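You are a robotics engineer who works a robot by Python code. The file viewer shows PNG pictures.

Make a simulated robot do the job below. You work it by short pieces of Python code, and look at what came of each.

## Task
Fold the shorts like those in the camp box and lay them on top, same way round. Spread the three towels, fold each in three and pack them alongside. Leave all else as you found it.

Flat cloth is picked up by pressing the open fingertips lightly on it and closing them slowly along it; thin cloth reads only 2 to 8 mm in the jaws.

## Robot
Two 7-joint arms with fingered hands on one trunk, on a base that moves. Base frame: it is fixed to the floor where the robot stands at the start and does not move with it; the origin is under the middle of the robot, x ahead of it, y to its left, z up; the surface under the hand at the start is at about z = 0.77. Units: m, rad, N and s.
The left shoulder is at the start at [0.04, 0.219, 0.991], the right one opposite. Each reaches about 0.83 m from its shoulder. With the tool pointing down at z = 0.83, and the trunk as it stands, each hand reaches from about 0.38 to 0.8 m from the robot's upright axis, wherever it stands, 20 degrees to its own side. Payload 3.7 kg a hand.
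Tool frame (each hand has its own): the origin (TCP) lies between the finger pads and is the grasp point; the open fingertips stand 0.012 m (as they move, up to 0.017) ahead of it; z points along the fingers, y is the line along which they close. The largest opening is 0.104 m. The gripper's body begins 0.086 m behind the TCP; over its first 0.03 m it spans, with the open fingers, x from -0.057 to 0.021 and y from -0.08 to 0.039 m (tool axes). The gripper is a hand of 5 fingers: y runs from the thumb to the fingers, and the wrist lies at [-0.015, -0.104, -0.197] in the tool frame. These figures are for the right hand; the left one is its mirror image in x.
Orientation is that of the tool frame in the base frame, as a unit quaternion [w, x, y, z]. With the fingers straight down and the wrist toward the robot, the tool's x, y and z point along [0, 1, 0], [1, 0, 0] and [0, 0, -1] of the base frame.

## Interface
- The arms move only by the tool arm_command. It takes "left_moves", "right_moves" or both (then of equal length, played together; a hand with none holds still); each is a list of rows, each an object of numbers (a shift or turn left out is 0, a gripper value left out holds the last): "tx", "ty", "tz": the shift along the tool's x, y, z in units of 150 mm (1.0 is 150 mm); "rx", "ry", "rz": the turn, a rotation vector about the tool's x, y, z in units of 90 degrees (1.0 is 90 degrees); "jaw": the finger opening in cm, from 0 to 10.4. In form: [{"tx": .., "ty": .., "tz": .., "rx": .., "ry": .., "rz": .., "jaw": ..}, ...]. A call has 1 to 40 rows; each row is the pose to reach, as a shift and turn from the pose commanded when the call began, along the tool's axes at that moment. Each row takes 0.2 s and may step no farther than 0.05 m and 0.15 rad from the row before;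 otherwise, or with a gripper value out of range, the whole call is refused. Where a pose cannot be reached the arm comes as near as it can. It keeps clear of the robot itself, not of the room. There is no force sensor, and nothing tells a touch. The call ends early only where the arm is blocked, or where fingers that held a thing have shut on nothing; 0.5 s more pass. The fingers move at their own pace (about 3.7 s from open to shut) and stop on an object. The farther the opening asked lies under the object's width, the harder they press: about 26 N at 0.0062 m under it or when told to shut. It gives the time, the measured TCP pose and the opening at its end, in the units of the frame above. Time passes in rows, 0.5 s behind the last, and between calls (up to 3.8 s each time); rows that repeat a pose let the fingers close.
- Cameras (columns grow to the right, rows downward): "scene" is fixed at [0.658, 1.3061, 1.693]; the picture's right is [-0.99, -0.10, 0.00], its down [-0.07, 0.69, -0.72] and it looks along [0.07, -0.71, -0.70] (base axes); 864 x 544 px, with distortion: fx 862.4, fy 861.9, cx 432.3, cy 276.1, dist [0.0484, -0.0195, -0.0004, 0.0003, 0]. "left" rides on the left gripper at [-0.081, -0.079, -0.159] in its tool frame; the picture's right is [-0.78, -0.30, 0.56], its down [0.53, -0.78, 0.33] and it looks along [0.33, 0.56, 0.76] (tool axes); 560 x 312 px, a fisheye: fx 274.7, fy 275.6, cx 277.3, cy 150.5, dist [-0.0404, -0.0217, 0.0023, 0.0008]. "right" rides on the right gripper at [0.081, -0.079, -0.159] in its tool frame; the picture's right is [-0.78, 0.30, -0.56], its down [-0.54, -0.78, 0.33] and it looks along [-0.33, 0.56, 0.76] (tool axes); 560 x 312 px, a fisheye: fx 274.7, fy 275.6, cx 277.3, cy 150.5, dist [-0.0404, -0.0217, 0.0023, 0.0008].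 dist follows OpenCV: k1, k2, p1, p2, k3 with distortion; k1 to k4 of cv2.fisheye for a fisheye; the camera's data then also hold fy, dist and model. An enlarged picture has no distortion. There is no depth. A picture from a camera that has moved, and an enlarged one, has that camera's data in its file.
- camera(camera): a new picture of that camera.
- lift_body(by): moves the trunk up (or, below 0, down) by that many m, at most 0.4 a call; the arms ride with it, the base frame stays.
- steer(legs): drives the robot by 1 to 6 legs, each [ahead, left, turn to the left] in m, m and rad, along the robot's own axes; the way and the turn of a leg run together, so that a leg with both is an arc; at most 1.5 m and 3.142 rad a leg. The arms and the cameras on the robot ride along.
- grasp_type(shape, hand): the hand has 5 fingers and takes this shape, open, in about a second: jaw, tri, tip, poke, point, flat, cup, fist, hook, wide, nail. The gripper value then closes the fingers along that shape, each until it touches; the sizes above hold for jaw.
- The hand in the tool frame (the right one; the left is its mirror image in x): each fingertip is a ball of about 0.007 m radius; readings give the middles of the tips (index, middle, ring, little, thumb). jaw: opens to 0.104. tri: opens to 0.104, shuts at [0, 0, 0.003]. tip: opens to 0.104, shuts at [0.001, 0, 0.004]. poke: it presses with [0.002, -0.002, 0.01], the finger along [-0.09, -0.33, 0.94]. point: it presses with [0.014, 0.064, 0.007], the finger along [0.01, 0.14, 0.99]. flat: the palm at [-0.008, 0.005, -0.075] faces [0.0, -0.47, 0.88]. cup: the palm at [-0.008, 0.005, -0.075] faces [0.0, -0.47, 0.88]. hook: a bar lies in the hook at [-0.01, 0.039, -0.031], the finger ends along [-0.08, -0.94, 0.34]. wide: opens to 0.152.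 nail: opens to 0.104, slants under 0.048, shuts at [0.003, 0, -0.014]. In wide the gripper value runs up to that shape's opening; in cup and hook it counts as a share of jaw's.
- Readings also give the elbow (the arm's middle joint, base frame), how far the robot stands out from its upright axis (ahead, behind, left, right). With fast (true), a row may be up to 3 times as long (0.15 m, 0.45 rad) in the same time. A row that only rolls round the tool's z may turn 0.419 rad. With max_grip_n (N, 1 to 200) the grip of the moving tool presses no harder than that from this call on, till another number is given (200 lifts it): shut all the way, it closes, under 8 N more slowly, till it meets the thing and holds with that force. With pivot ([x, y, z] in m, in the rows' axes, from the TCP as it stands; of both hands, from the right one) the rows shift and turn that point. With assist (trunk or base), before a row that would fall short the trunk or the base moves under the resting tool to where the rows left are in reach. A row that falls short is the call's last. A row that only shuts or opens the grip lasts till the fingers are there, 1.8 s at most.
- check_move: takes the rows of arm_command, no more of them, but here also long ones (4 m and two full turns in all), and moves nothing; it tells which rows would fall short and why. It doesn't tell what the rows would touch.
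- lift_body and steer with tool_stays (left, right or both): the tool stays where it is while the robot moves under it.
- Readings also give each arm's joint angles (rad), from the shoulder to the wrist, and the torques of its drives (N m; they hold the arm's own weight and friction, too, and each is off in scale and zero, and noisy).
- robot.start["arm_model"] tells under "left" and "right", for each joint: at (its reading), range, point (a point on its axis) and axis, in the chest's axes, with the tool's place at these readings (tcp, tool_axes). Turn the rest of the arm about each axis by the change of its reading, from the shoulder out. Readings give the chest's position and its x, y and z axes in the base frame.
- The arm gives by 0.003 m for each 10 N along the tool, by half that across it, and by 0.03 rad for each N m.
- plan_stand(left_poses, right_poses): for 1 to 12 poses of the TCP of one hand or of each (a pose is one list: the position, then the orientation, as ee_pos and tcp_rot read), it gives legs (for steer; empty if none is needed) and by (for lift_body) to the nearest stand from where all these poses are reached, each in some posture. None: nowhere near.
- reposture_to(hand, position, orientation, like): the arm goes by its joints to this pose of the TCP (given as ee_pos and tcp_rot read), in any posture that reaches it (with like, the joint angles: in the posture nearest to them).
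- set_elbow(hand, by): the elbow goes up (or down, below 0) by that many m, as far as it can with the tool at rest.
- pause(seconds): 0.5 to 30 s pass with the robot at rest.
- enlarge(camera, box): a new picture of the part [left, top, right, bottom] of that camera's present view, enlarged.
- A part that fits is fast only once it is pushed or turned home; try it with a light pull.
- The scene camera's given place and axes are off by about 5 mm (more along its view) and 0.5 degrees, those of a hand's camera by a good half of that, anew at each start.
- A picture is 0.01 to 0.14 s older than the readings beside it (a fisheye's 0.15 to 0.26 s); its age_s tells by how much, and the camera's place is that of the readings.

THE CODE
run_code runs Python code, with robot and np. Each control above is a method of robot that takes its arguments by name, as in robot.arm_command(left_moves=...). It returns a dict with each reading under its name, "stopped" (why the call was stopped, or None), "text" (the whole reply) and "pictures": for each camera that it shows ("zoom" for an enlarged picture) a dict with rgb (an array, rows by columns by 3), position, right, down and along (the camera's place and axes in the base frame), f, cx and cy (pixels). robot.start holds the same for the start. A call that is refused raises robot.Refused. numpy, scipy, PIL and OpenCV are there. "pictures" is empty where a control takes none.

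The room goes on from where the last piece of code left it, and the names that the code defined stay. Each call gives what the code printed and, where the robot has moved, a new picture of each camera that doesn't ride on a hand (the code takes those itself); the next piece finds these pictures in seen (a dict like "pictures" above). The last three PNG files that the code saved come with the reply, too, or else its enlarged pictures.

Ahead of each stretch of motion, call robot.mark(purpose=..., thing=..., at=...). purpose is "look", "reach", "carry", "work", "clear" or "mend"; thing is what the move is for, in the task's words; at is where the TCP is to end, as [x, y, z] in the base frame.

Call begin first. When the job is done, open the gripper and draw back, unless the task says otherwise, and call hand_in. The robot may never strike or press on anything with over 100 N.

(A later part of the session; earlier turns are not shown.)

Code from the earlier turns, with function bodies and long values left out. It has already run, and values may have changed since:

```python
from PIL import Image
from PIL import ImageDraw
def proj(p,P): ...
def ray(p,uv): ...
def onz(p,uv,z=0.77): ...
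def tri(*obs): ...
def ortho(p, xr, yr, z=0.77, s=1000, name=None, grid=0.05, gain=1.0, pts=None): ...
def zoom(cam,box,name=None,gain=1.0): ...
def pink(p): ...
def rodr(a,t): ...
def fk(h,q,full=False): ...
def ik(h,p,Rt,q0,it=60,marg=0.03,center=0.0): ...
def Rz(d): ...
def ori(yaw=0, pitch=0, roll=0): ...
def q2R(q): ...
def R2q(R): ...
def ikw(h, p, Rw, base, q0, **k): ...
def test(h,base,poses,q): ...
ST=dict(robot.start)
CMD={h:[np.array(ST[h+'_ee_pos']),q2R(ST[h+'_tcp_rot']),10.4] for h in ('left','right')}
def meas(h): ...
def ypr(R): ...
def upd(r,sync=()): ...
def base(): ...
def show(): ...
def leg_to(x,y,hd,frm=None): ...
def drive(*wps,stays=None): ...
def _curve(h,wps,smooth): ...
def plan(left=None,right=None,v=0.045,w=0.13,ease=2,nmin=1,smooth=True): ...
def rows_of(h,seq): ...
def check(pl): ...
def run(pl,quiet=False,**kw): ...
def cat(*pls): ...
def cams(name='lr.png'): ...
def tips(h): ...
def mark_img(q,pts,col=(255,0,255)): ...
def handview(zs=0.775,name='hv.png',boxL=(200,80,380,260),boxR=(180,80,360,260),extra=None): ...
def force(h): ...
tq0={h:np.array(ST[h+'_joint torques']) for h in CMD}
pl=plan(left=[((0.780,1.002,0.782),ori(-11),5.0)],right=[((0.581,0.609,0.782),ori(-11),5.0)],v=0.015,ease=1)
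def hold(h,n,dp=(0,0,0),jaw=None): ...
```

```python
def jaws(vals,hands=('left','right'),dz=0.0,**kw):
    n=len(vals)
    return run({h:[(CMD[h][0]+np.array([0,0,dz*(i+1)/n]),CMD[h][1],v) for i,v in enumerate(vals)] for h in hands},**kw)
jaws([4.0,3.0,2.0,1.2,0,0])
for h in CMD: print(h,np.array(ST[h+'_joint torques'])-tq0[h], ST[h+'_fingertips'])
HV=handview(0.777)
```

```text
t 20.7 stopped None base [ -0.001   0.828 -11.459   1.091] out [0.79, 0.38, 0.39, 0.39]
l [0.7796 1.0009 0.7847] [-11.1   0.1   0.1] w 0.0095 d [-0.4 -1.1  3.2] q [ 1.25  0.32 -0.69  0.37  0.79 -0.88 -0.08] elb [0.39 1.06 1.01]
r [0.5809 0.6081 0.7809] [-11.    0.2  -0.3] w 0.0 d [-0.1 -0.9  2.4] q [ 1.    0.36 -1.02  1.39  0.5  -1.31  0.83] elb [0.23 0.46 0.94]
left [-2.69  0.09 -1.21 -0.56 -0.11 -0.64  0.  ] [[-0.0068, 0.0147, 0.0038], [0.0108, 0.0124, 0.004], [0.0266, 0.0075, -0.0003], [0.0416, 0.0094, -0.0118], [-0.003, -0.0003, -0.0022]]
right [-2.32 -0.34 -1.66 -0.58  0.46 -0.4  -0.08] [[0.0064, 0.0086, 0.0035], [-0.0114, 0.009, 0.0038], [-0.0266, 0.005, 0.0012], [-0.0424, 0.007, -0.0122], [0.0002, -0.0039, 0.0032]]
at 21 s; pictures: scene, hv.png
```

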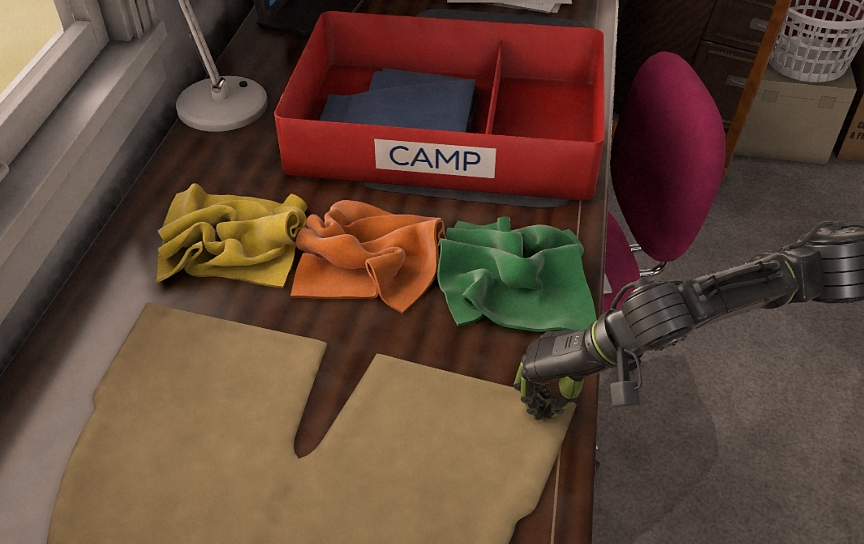

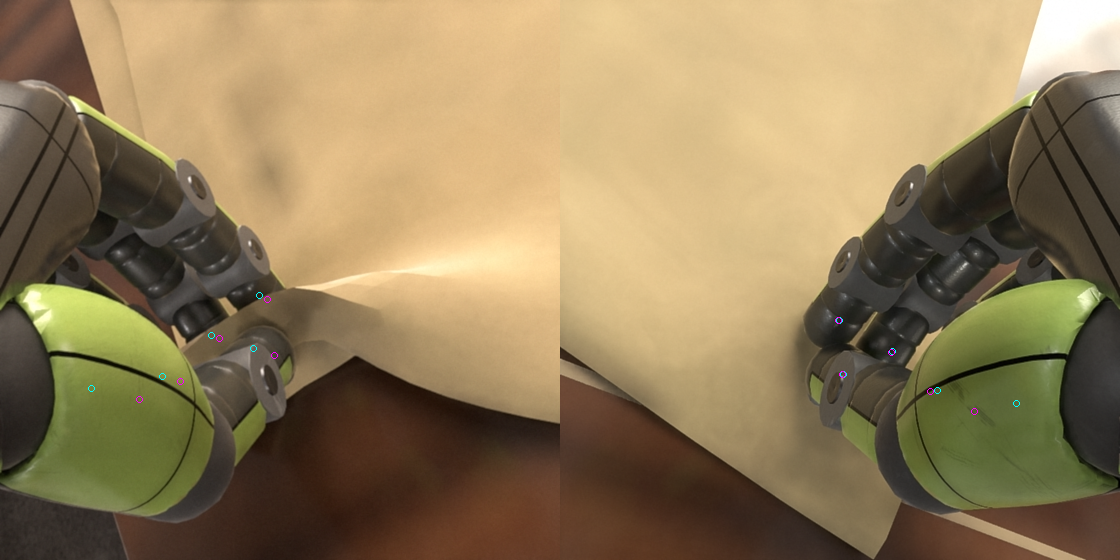

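```python
q=HV[1]
for uv in [(874-560,558),(640-560,405),(1040-560,5),(760-560,485)]:
    print(onz(q,uv,0.775))
print(onz(seen['scene'],(576,404),0.775), tips('right'))
z=zoom('scene',[490,340,620,440],'z1.png',1.5)
```

```text
[0.5376 0.5912 0.775 ]
[0.5568 0.656  0.775 ]
[0.7493 0.5452 0.775 ]
[0.5471 0.6245 0.775 ]
[0.5408 0.5919 0.775 ] [[0.5906 0.6127 0.7774]
 [0.5876 0.5952 0.7772]
 [0.5807 0.581  0.7799]
 [0.5796 0.5652 0.7934]
 [0.5771 0.609  0.7777]]
at 21 s; pictures: z1.png
```

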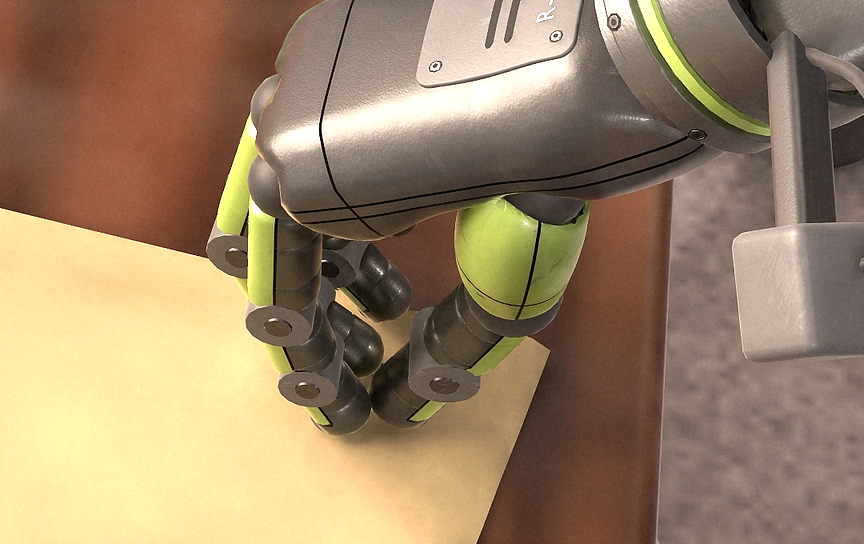

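```python
robot.mark(purpose='mend',thing='shorts',at=[0.586,0.609,0.778])
Rg=ori(-11,2.0)
seq=[(np.array([0.582,0.609,0.790]),ori(-11,1),0),(np.array([0.584,0.609,0.794]),Rg,6.0),(np.array([0.586,0.610,0.794]),Rg,6.0)]
seq+= [(np.array([0.586,0.610,0.794-0.001*i]),Rg,6.0) for i in range(1,9)]
seq+= [(np.array([0.586,0.610,0.781]),Rg,6.0),(np.array([0.586,0.610,0.777]),Rg,6.0)]
run({'right':seq})
print(np.array(ST['right_joint torques'])-tq0['right'],tips('right'))
HV=handview(0.777)
```

```text
t 23.9 stopped None base [ -0.001   0.828 -11.459   1.091] out [0.78, 0.38, 0.39, 0.39]
l [0.7795 1.0015 0.7848] [-11.    0.1   0.1] w 0.0074 d [-0.5 -0.5  3.3] q [ 1.25  0.32 -0.69  0.37  0.79 -0.88 -0.08] elb [0.39 1.06 1.01]
r [0.5865 0.6092 0.7804] [-11.    1.8   0.2] w 0.0589 d [ 0.5 -0.8  3.4] q [ 0.99  0.36 -1.02  1.39  0.48 -1.28  0.84] elb [0.23 0.46 0.93]
[-3.11 -0.21 -1.66 -1.6   0.35 -0.34 -0.11] [[0.6238 0.6081 0.7778]
 [0.6196 0.5922 0.7777]
 [0.6176 0.5752 0.7815]
 [0.6161 0.5591 0.7935]
 [0.5481 0.6164 0.7755]]
at 24 s; pictures: scene, hv.png
```

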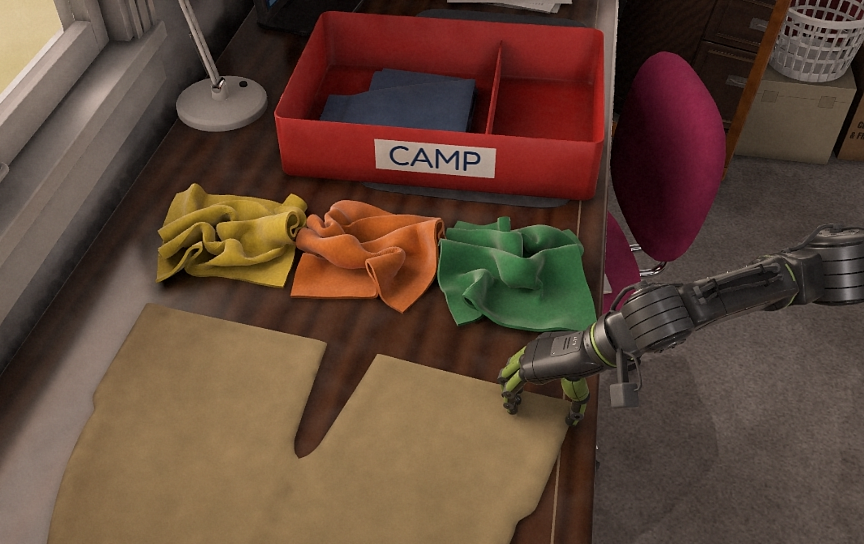

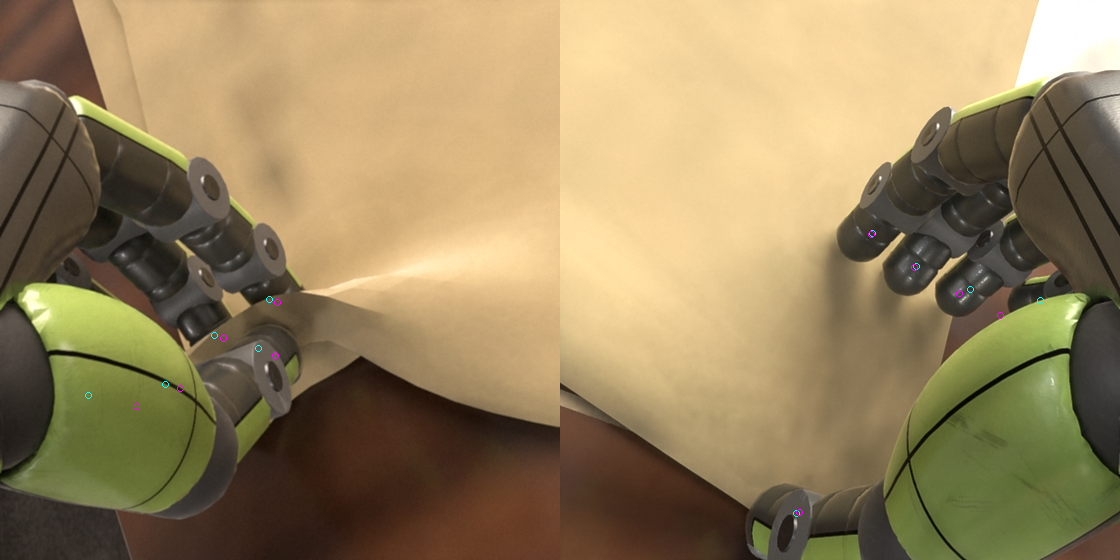

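```python
jaws([5.0,4.0,3.0,2.0,1.2,0,0],hands=('right',),dz=-0.0005)
print(np.array(ST['right_joint torques'])-tq0['right'],tips('right'))
HV=handview(0.777)
```

```text
t 26.1 stopped None base [ -0.001   0.828 -11.459   1.091] out [0.78, 0.38, 0.39, 0.39]
l [0.7796 1.0015 0.7848] [-11.    0.1   0.1] w 0.0074 d [-0.4 -0.5  3.3] q [ 1.25  0.32 -0.69  0.37  0.79 -0.88 -0.08] elb [0.39 1.06 1.01]
r [0.5868 0.6106 0.7801] [-10.8   2.1   0.2] w 0.0095 d [0.8 0.6 3.6] q [ 0.99  0.36 -1.02  1.39  0.47 -1.27  0.84] elb [0.23 0.46 0.93]
[-4.03  1.12 -1.45 -1.4   0.45 -1.03 -0.14] [[0.5996 0.6141 0.7782]
 [0.5944 0.5967 0.7775]
 [0.5896 0.5823 0.779 ]
 [0.5872 0.5685 0.7921]
 [0.5847 0.6117 0.7807]]
at 26 s; pictures: scene, hv.png
```

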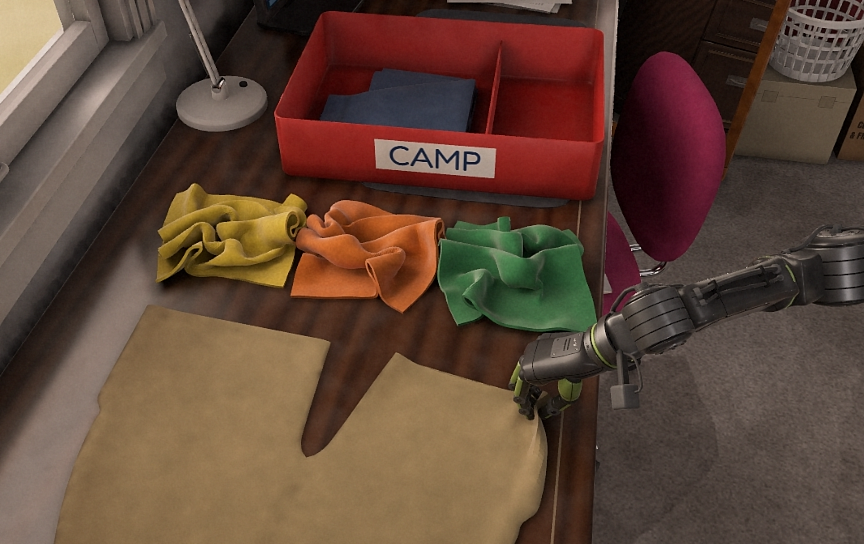

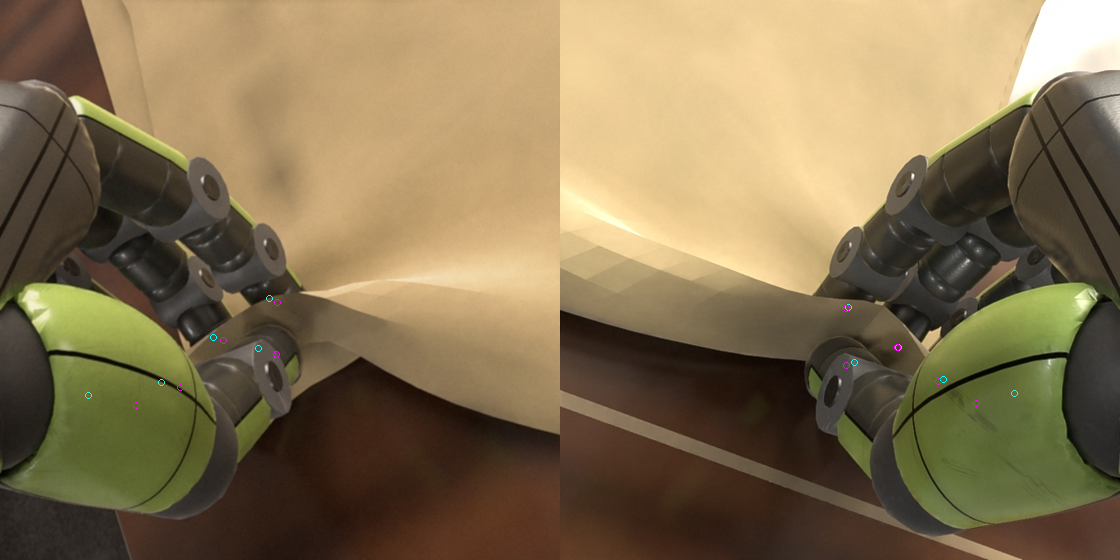

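```python
robot.mark(purpose='work',thing='shorts',at=[0.345,0.62,0.805])
pl=plan(left=[((0.765,1.003,0.800),ori(-11)),((0.535,1.012,0.805),ori(-11))],right=[((0.572,0.611,0.797),ori(-11,1)),((0.345,0.62,0.805),ori(-11))],v=[0.015,0.03])
c_=robot.check_move(**{h+'_moves':rows_of(h,s) for h,s in pl.items()}); print(c_['text'][:200])
if c_['text'].startswith('every'): run(pl)
L2,R2=cams()
```

```text
every row is in reach
left fingertips at the last pose, as now bent (base frame): [[0.545, 0.999, 0.802], [0.547, 1.019, 0.802], [0.545, 1.036, 0.806], [0.55, 1.052, 0.818], [0.532, 1.007, 0.807]]
rig
t 29.5 stopped None base [ -0.002   0.828 -11.459   1.091] out [0.54, 0.38, 0.55, 0.49]
l [0.534  1.0107 0.8059] [-11.1   0.1   0.2] w 0.0 d [-1.  -1.3  0.9] q [ 0.59  0.98 -0.63  2.    0.71 -1.32  0.74] elb [0.25 1.26 0.94]
r [0.3451 0.6197 0.8051] [-10.9  -0.    0. ] w 0.0007 d [ 0.1 -0.3  0.1] q [ 0.71  0.74 -1.02  2.39  0.43 -1.73  1.2 ] elb [0.11 0.37 0.91]
at 30 s; pictures: scene, lr.png
```

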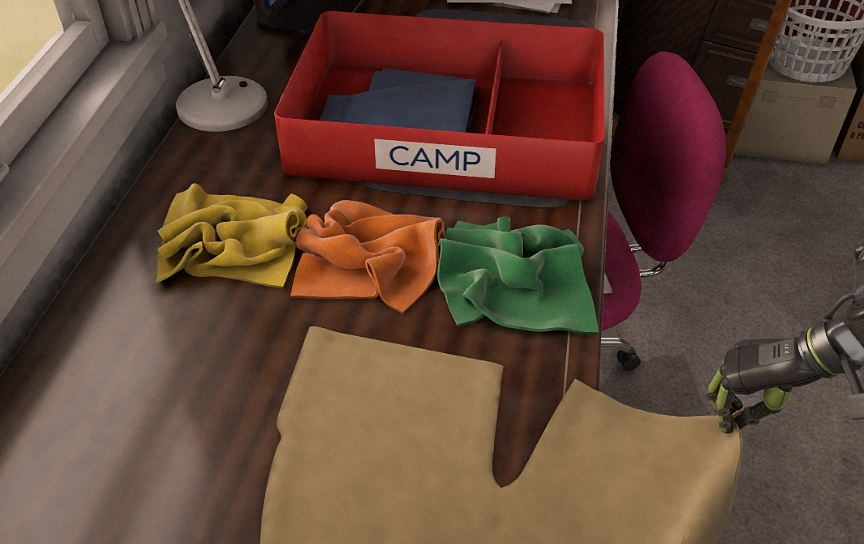

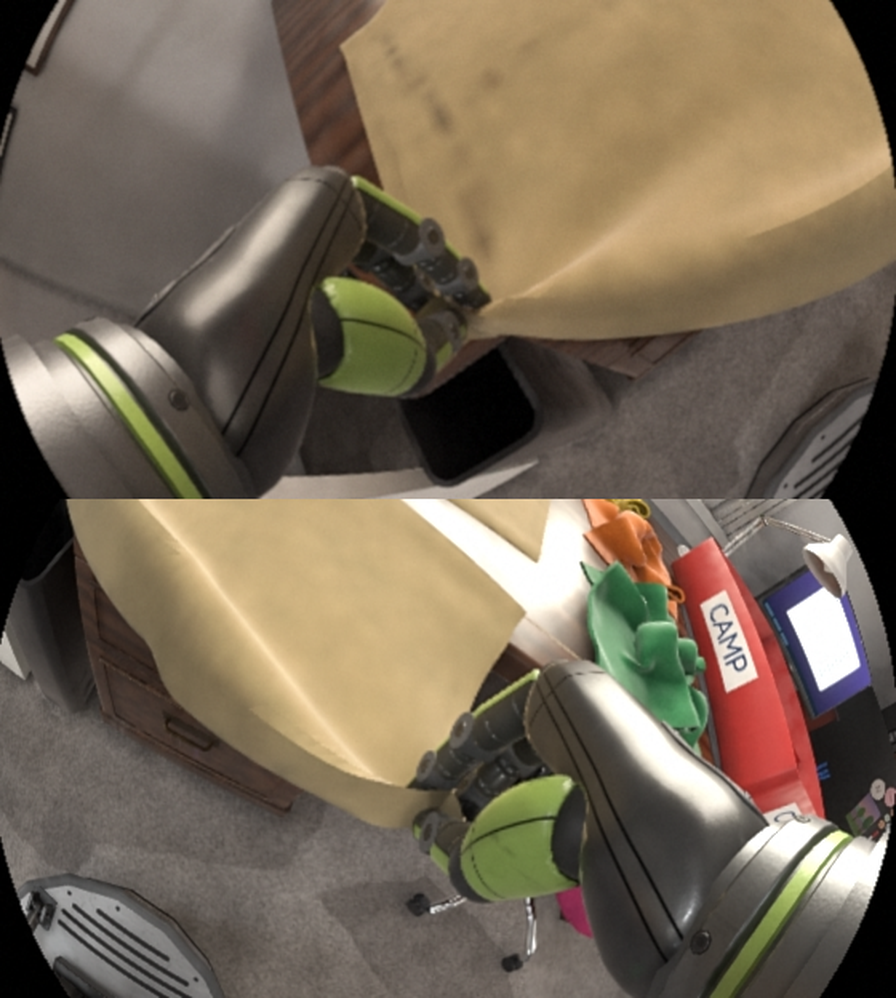

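```python
HV=handview(0.80)
print(ST['left_fingertips'],ST['right_fingertips'])
S2=seen['scene']
for n,uv in dict(farhem=(311,326),farinner=(503,365),crotch=(503,487),nearinner=(576,379)).items(): print(n,onz(S2,uv,0.774))
print('far waist',onz(L2,(340/1.6,47/1.6),0.774))
ortho(L2,(0.45,1.05),(0.55,1.15),z=0.774,name='o1.png',s=1200)
```

```text
[[-0.0123, 0.0066, 0.0043], [0.0113, 0.0113, 0.0057], [0.0272, 0.0017, 0.0015], [0.0436, 0.0034, -0.0125], [0.0018, 0.0014, -0.0008]] [[0.0093, 0.0107, 0.005], [-0.0122, 0.0079, 0.0043], [-0.027, 0.002, -0.001], [-0.0438, 0.0035, -0.0123], [0.0009, -0.0008, -0.0006]]
farhem [0.9174 0.4899 0.774 ]
farinner [0.6394 0.5344 0.774 ]
crotch [0.6311 0.7266 0.774 ]
nearinner [0.5399 0.5487 0.774 ]
far waist [0.8826 0.9796 0.774 ]
at 30 s; pictures: hv.png, o1.png
```

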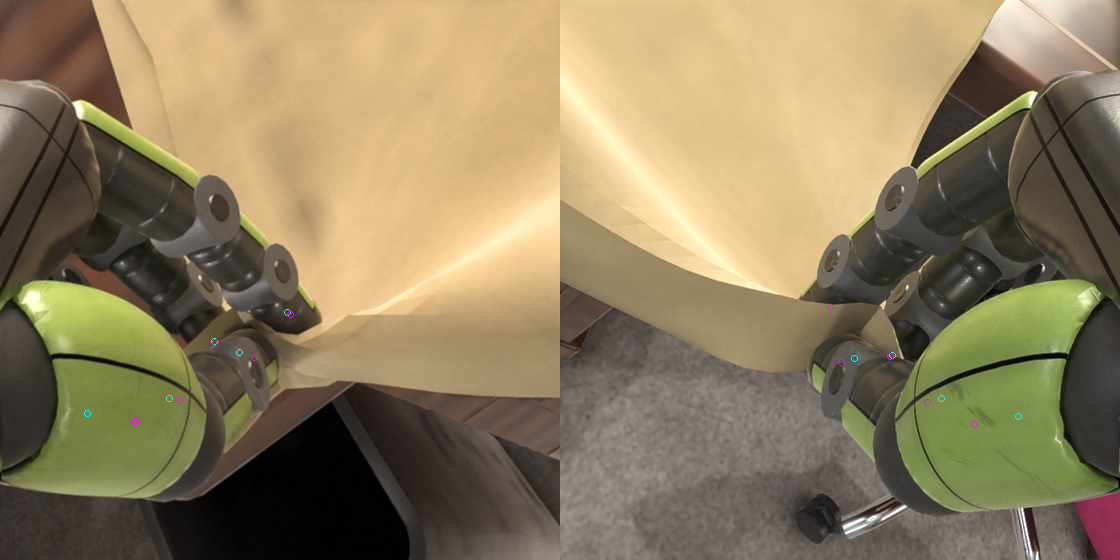

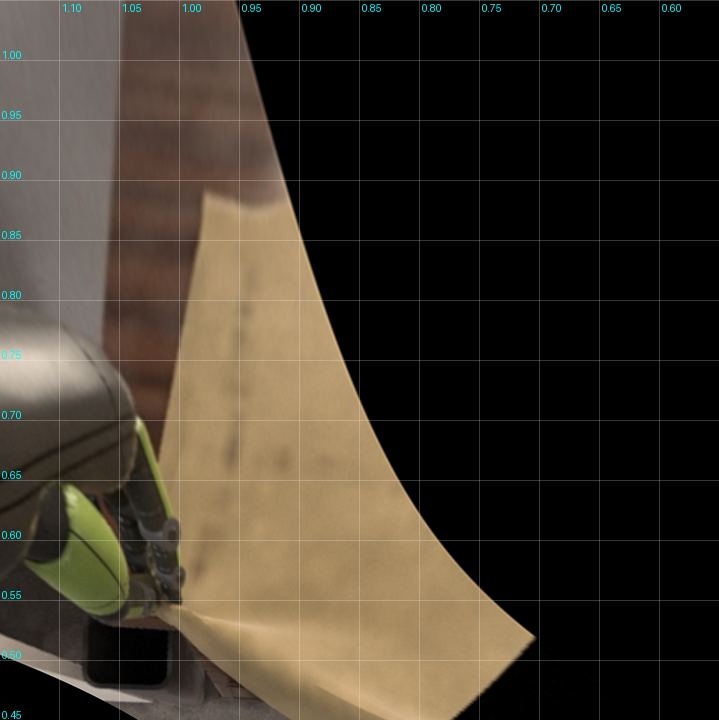

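```python
u=np.array([np.cos(np.radians(81)),np.sin(np.radians(81)),0]); nn=np.array([u[1],-u[0],0]); ez=np.array([0,0,1.])
cR=np.array([0.608,0.568,0.778]); cL=np.array([0.685,0.985,0.778])
def arcpt(c,L,deg): return c+L*(np.cos(np.radians(deg))*nn+np.sin(np.radians(deg))*ez)
angs=[155,135,115,97,83]
fr=[0.985,0.97,0.965,0.96,0.92]
WL=[(arcpt(cL,0.157*f,a),ori(-10)) for a,f in zip(angs,fr)]
WR=[(arcpt(cR,0.268*f,a),ori(-10)) for a,f in zip(angs,fr)]
print([w[0] for w in WR],[w[0] for w in WL])
pl=plan(left=WL,right=WR,v=0.035)
c_=robot.check_move(**{h+'_moves':rows_of(h,s) for h,s in pl.items()}); print(c_['text'][:100],len(pl['left']))
B2=(0.23,0.73,3,1.09)
test('left',B2,[('apex',WL[-1][0],ori(-10)),('end',(0.84,0.959,0.80),ori(-9,-20))],ST['left_joint angles'])
test('right',B2,[('apex',WR[-1][0],ori(-10)),('end',(0.877,0.525,0.80),ori(-9,-20))],ST['right_joint angles'])
if c_['text'].startswith('every'): run(pl)
L3,R3=cams()
```

```text
[array([0.3717, 0.6054, 0.8896]), array([0.4264, 0.5968, 0.9618]), array([0.5   , 0.5851, 1.0124]), array([0.577 , 0.5729, 1.0334]), array([0.6377, 0.5633, 1.0227])] [array([0.5466, 1.0069, 0.8434]), array([0.5786, 1.0018, 0.8857]), array([0.6218, 0.995 , 0.9153]), array([0.6669, 0.9879, 0.9276]), array([0.7024, 0.9822, 0.9214])]
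every row is in reach
left fingertips at the last pose, as now bent (base frame): [[0.705, 0.968, 0. 14
l apex err 0.000 0.00 [ 0.94  0.91 -0.68  2.05  0.99 -1.54  0.6 ] elbow [0.42 1.2  0.98]
l end err 0.000 0.00 [ 1.18  0.38 -0.95  0.96  0.94 -1.43  0.21] elbow [0.53 1.07 0.99]
r apex err 0.000 0.00 [ 1.71  0.88 -1.19  2.29  1.29 -1.89  1.5 ] elbow [0.51 0.29 1.13]
r end err 0.000 0.00 [ 1.37  0.46 -1.39  0.88  1.2  -1.29  0.65] elbow [0.57 0.4  1.04]
t 33.1 stopped None base [  0.      0.828 -11.459   1.092] out [0.73, 0.38, 0.46, 0.37]
l [0.7014 0.9814 0.9235] [-9.9 -0.1  0.1] w 0.0 d [-1.  -0.8  2.1] q [ 1.18  0.59 -0.69  1.24  0.76 -1.43  0.36] elb [0.36 1.14 1.  ]
r [0.6375 0.5635 1.0233] [-9.8 -0.2 -0. ] w 0.0007 d [-0.2  0.2  0.6] q [ 1.55  0.28 -0.98  1.    0.87 -1.49  0.53] elb [0.28 0.47 1.1 ]
at 34 s; pictures: scene, lr.png
```

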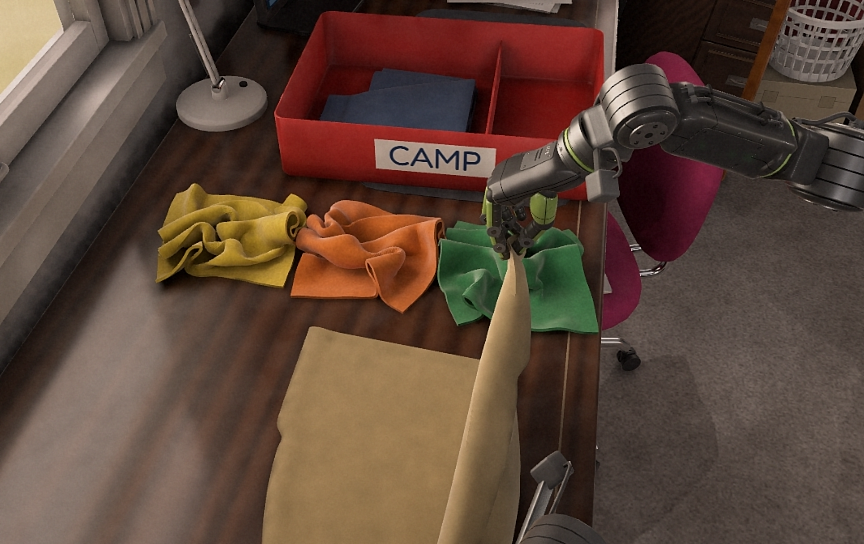

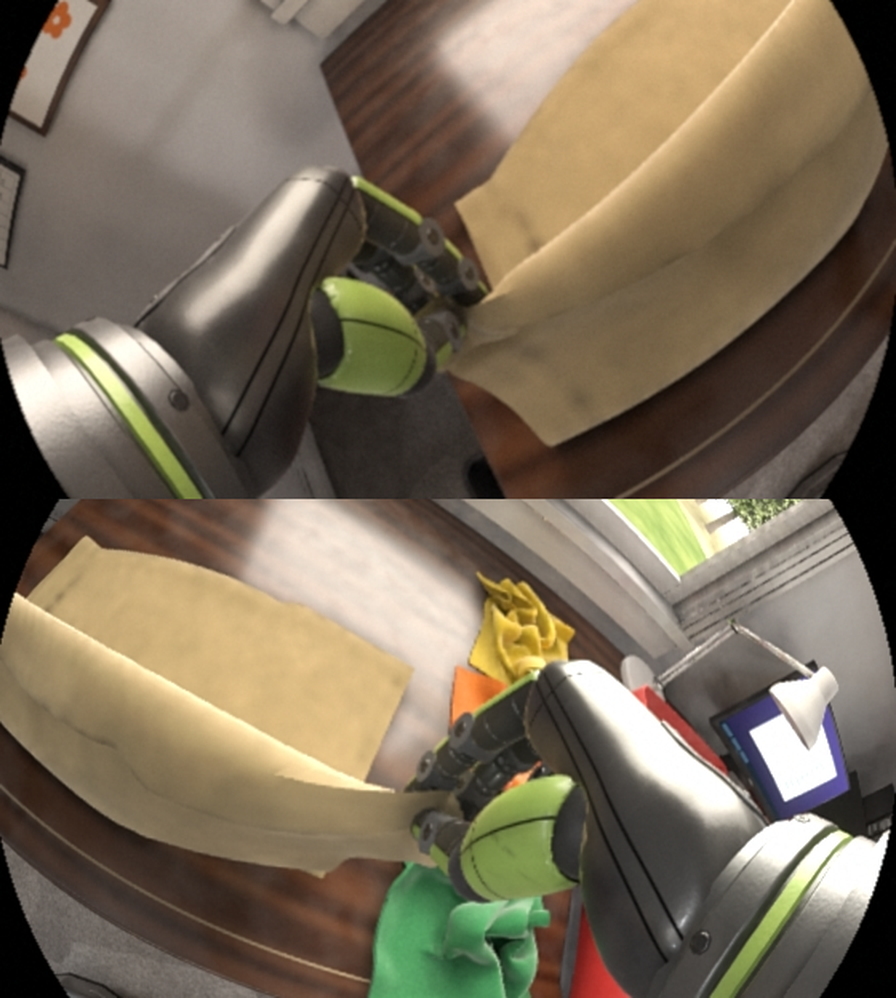

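```python
robot.mark(purpose='work',thing='shorts',at=[0.877,0.525,0.80])
r=drive((0.225,0.73,3),stays='both'); show()
L4,R4=cams()
print(onz(seen['scene'],(311,326),0.774))
```

```text
t 39.8 stopped None base [0.227 0.728 2.349 1.091] out [0.54, 0.38, 0.53, 0.51]
l [0.7035 0.975  0.923 ] [-10.4  -0.3   0.2] w 0.0 d [0. 0. 0.] q [ 0.91  0.86 -0.61  2.05  0.96 -1.6   0.58] elb [0.43 1.19 0.97]
r [0.6356 0.5571 1.0233] [-10.7  -0.1  -0.2] w 0.0005 d [0. 0. 0.] q [ 1.54  0.83 -1.    2.28  1.22 -2.02  1.45] elb [0.51 0.3  1.1 ]
[0.9174 0.4899 0.774 ]
at 40 s; pictures: scene, lr.png
```

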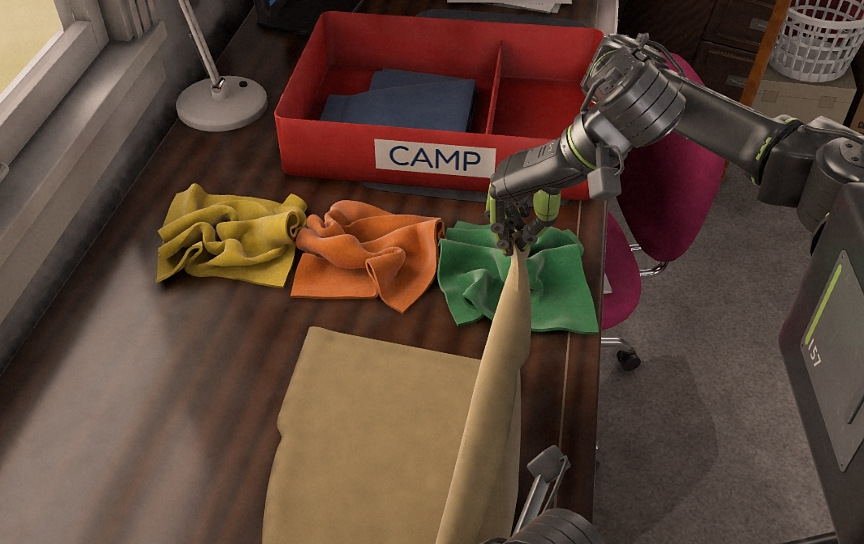

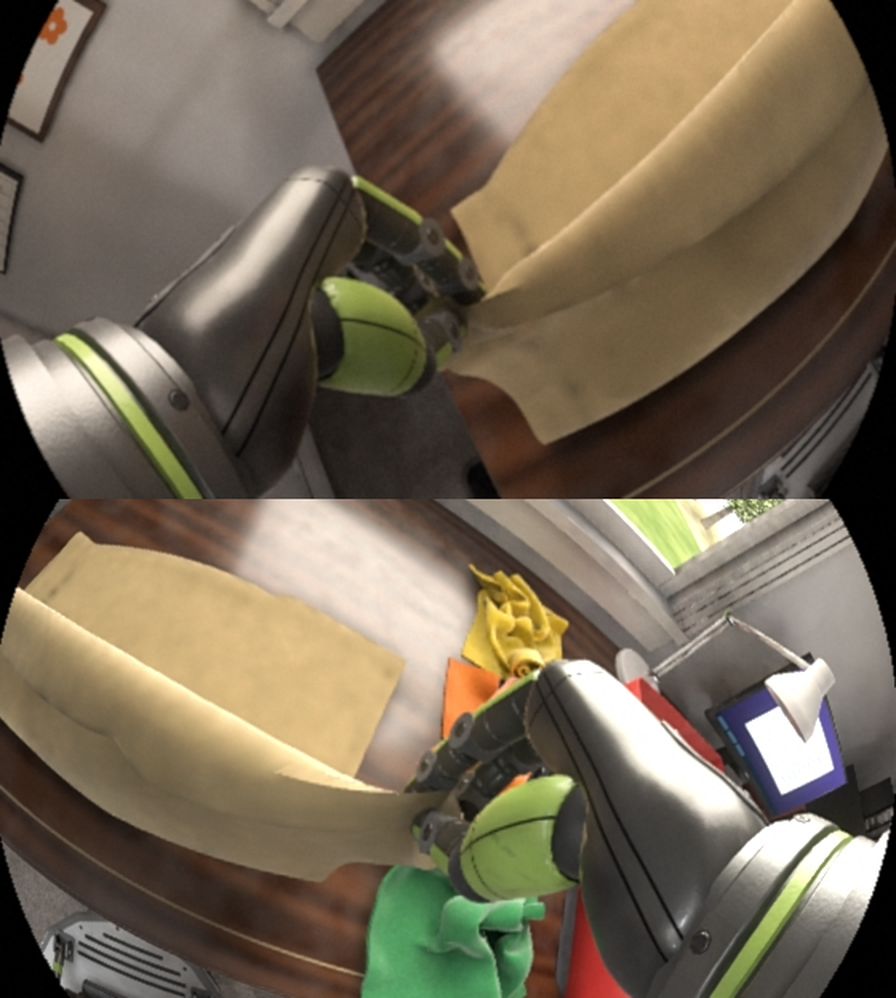

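```python
WR=[((0.715,0.549,0.972),ori(-10,-4)),((0.80,0.537,0.895),ori(-9,-11)),((0.868,0.527,0.808),ori(-9,-18))]
WL=[((0.750,0.972,0.897),ori(-10,-4)),((0.797,0.966,0.855),ori(-9,-11)),((0.836,0.960,0.808),ori(-9,-18))]
pl=plan(left=WL,right=WR,v=0.03)
c_=robot.check_move(**{h+'_moves':rows_of(h,s) for h,s in pl.items()}); print(c_['text'][:100],len(pl['left']))
if c_['text'].startswith('every'): run(pl)
L4,R4=cams()
```

```text
every row is in reach
left fingertips at the last pose, as now bent (base frame): [[0.838, 0.947, 0. 13
t 43.5 stopped None base [0.229 0.727 2.349 1.09 ] out [0.7, 0.38, 0.41, 0.42]
l [0.8365 0.9593 0.8079] [ -9.1 -17.9   0.1] w 0.0 d [ 0.5 -0.7 -0.1] q [ 1.12  0.41 -0.83  1.07  0.86 -1.48  0.22] elb [0.52 1.07 0.97]
r [0.8682 0.5268 0.8079] [ -8.8 -17.9  -0.1] w 0.0002 d [ 0.2 -0.2 -0.1] q [ 1.33  0.49 -1.28  1.    1.09 -1.34  0.7 ] elb [0.56 0.39 1.03]
at 44 s; pictures: scene, lr.png
```

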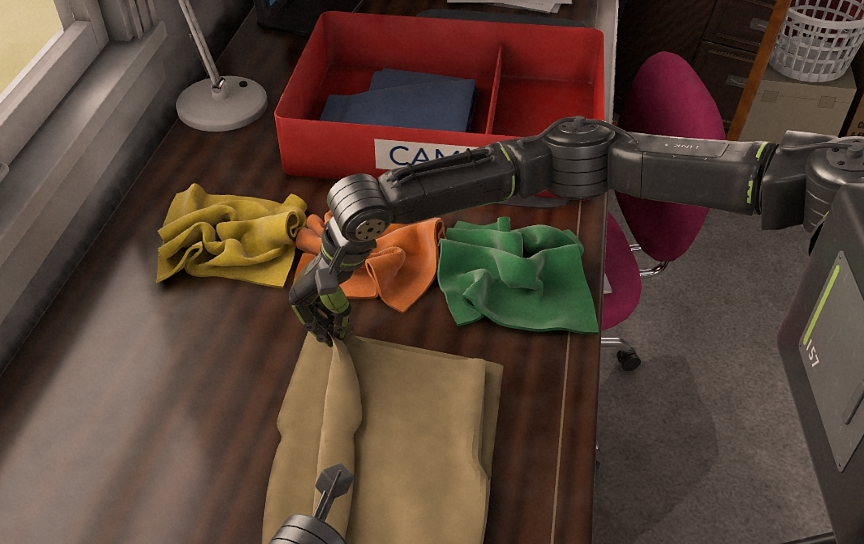

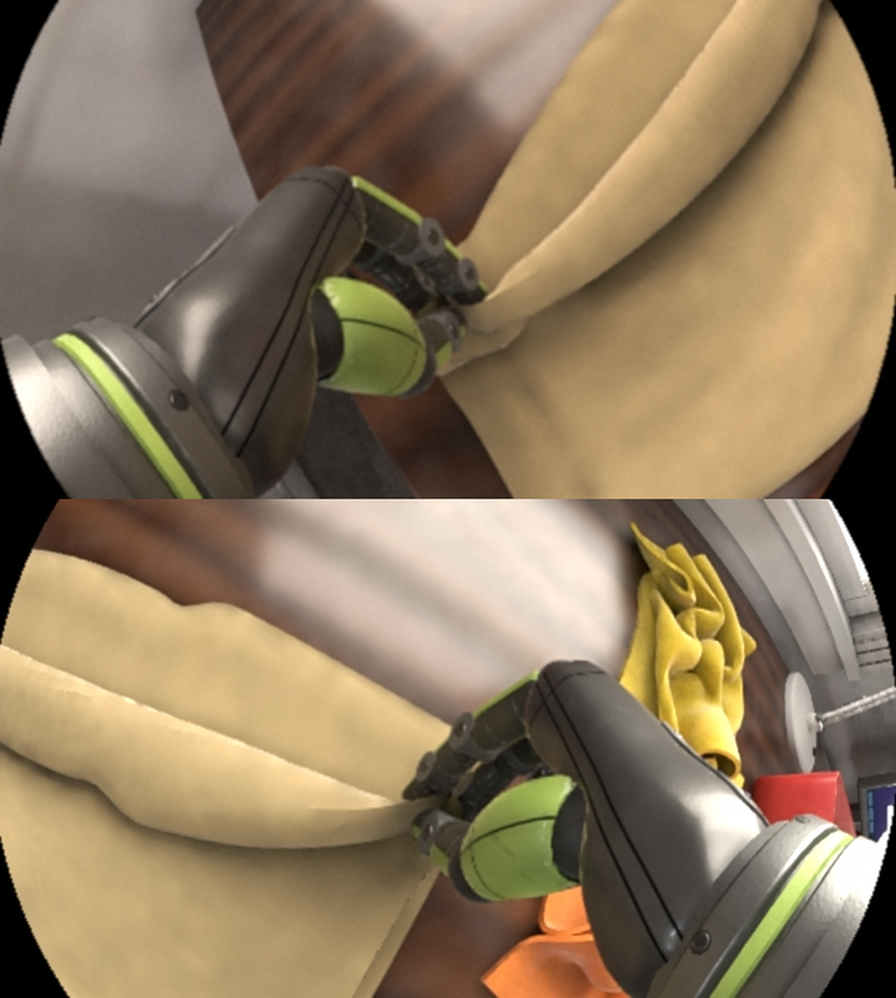

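```python
robot.mark(purpose='clear',thing='shorts',at=[0.84,0.53,0.93])
def seqrel(h,steps):
    p,R,j=CMD[h]; return [(p+np.array(d),R if Rn is None else Rn,jj) for d,Rn,jj in steps]
steps=[((0,0,0.001),None,3.0),((-0.001,0,0.002),None,5.0),((-0.002,0,0.003),None,6.0),((-0.002,0,0.005),None,6.0),((-0.002,0,0.008),None,6.0),((-0.001,0,0.014),None,6.0),((0.001,0,0.024),None,6.0),((0.004,0,0.04),ori(-9,-15),6.0),((0.005,0,0.06),ori(-9,-11),6.0),((0.0,0,0.085),ori(-9,-6),6.0),((-0.01,0,0.11),ori(-9,-2),6.0),((-0.02,0,0.125),ori(-9,0),6.0)]
run({h:seqrel(h,steps) for h in CMD})
L5,R5=cams()
```

```text
t 46.9 stopped None base [0.228 0.727 2.349 1.091] out [0.68, 0.38, 0.47, 0.48]
l [0.8161 0.9597 0.9332] [-9.2 -0.1  0.1] w 0.0614 d [ 0.1 -0.3  0.2] q [ 1.12  0.61 -0.72  1.57  0.86 -1.52  0.41] elb [0.5  1.13 0.99]
r [0.8483 0.5271 0.9333] [-8.8 -0.1  0.2] w 0.059 d [0.3 0.1 0.3] q [ 1.45  0.71 -1.25  1.53  0.93 -1.43  0.97] elb [0.53 0.33 1.07]
at 47 s; pictures: scene, lr.png
```

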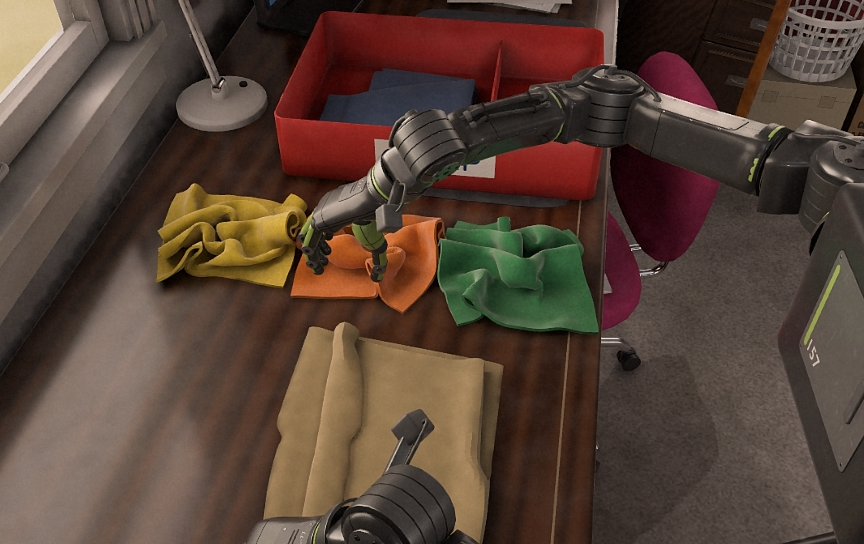

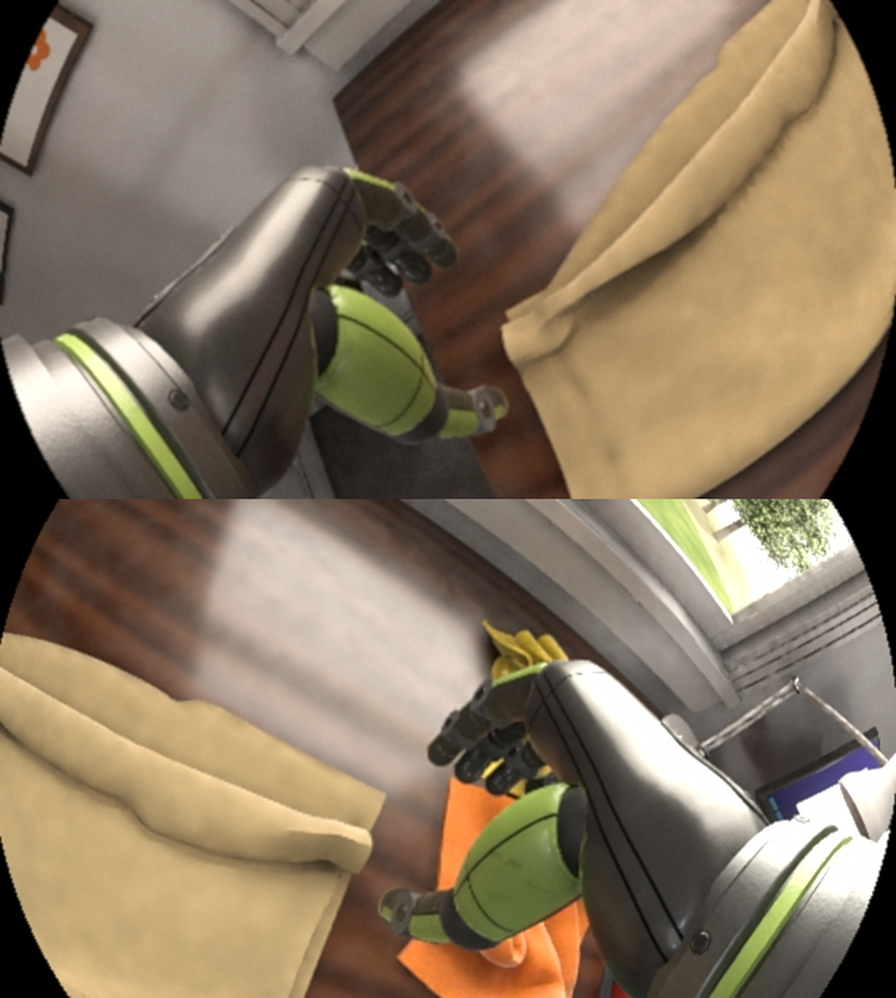

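```python
S5=seen['scene']
A=ortho(S5,(0.55,1.0),(0.42,1.08),z=0.785,s=1400,gain=1.3)
Bq=ortho(R5,(0.55,1.0),(0.42,1.08),z=0.785,s=1400)
Cq=ortho(L5,(0.55,1.0),(0.42,1.08),z=0.785,s=1400)
Image.fromarray(np.vstack([np.array(Bq),np.array(Cq)])).save('o1.png')
z5=zoom('scene',[250,305,520,475],'z1.png',1.5)
a5=zoom('left',[290,140,400,250]);b5=zoom('right',[150,160,260,270]); Image.fromarray(np.hstack([a5['rgb'],b5['rgb']])).save('z2.png')
```

```text
at 47 s; pictures: o1.png, z1.png, z2.png
```

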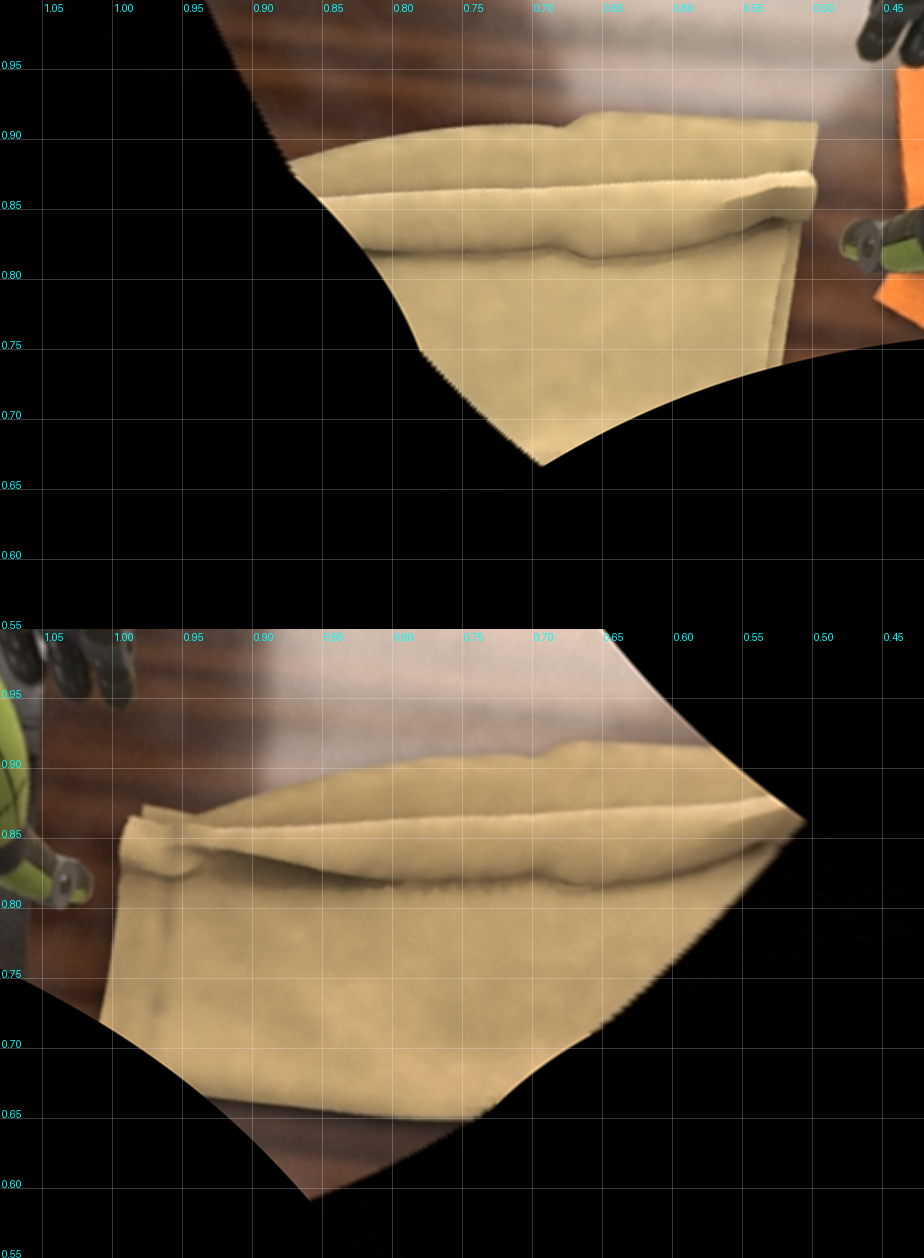

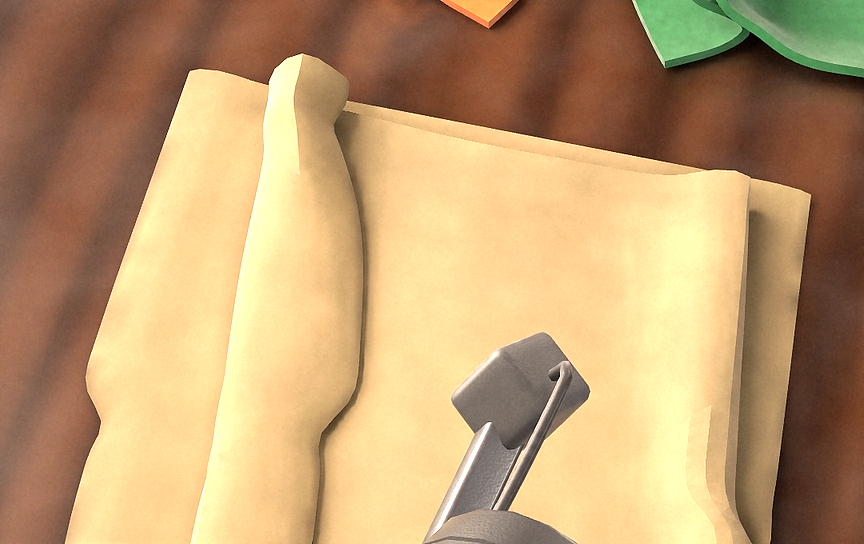

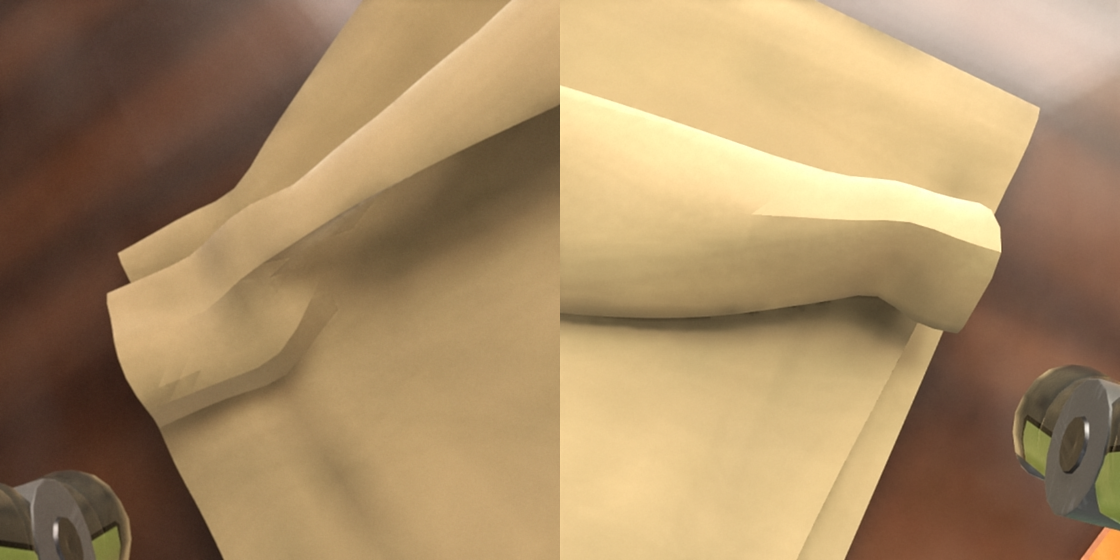

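```python
TH=np.array([0,-0.059,0.002])
def at_thumb(p,R,th=TH): return np.array(p)-R@th
Rs=ori(0,28)
robot.mark(purpose='mend',thing='shorts',at=at_thumb((0.90,0.59,0.783),Rs).tolist())
WL=[(at_thumb((0.775,0.84,0.84),ori(-2,22)),ori(-2,22),10.4),(at_thumb((0.782,0.825,0.80),Rs),Rs,10.4),(at_thumb((0.795,0.825,0.784),Rs),Rs,10.4)]
WR=[(at_thumb((0.780,0.58,0.84),ori(-2,22)),ori(-2,22),10.4),(at_thumb((0.785,0.59,0.80),Rs),Rs,10.4),(at_thumb((0.798,0.59,0.782),Rs),Rs,10.4)]
pl=plan(left=WL,right=WR,v=[0.04,0.025,0.012])
c_=robot.check_move(**{h+'_moves':rows_of(h,s) for h,s in pl.items()}); print(c_['text'][:100],len(pl['left']))
if c_['text'].startswith('every'): run(pl)
print(tips('left'),tips('right'))
HV=handview(0.78,boxL=(220,130,400,310),boxR=(160,130,340,310))
```

```text
every row is in reach
left fingertips at the last pose, as now bent (base frame): [[0.88, 0.819, 0.8 9
t 49.8 stopped None base [0.228 0.727 2.349 1.092] out [0.69, 0.38, 0.39, 0.48]
l [0.8458 0.8246 0.8134] [-0.1 27.9  0.1] w 0.0952 d [-0.4 -0.4 -0.1] q [ 0.76  0.37 -0.95  1.65 -0.09 -1.11  1.01] elb [0.47 1.06 0.88]
r [0.8496 0.5896 0.8113] [ 0.  27.9  0.1] w 0.0972 d [ 0.4 -0.4 -0.2] q [ 1.09  0.7  -1.42  1.74  0.05 -1.08  1.45] elb [0.51 0.33 0.98]
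[[0.898  0.8186 0.8381]
 [0.8999 0.8351 0.8372]
 [0.8989 0.851  0.841 ]
 [0.8871 0.8679 0.8574]
 [0.7942 0.8249 0.7848]] [[0.9016 0.5954 0.8352]
 [0.9034 0.5795 0.8348]
 [0.9028 0.5614 0.8395]
 [0.8913 0.546  0.8548]
 [0.7968 0.5897 0.7828]]
at 51 s; pictures: scene, hv.png
```

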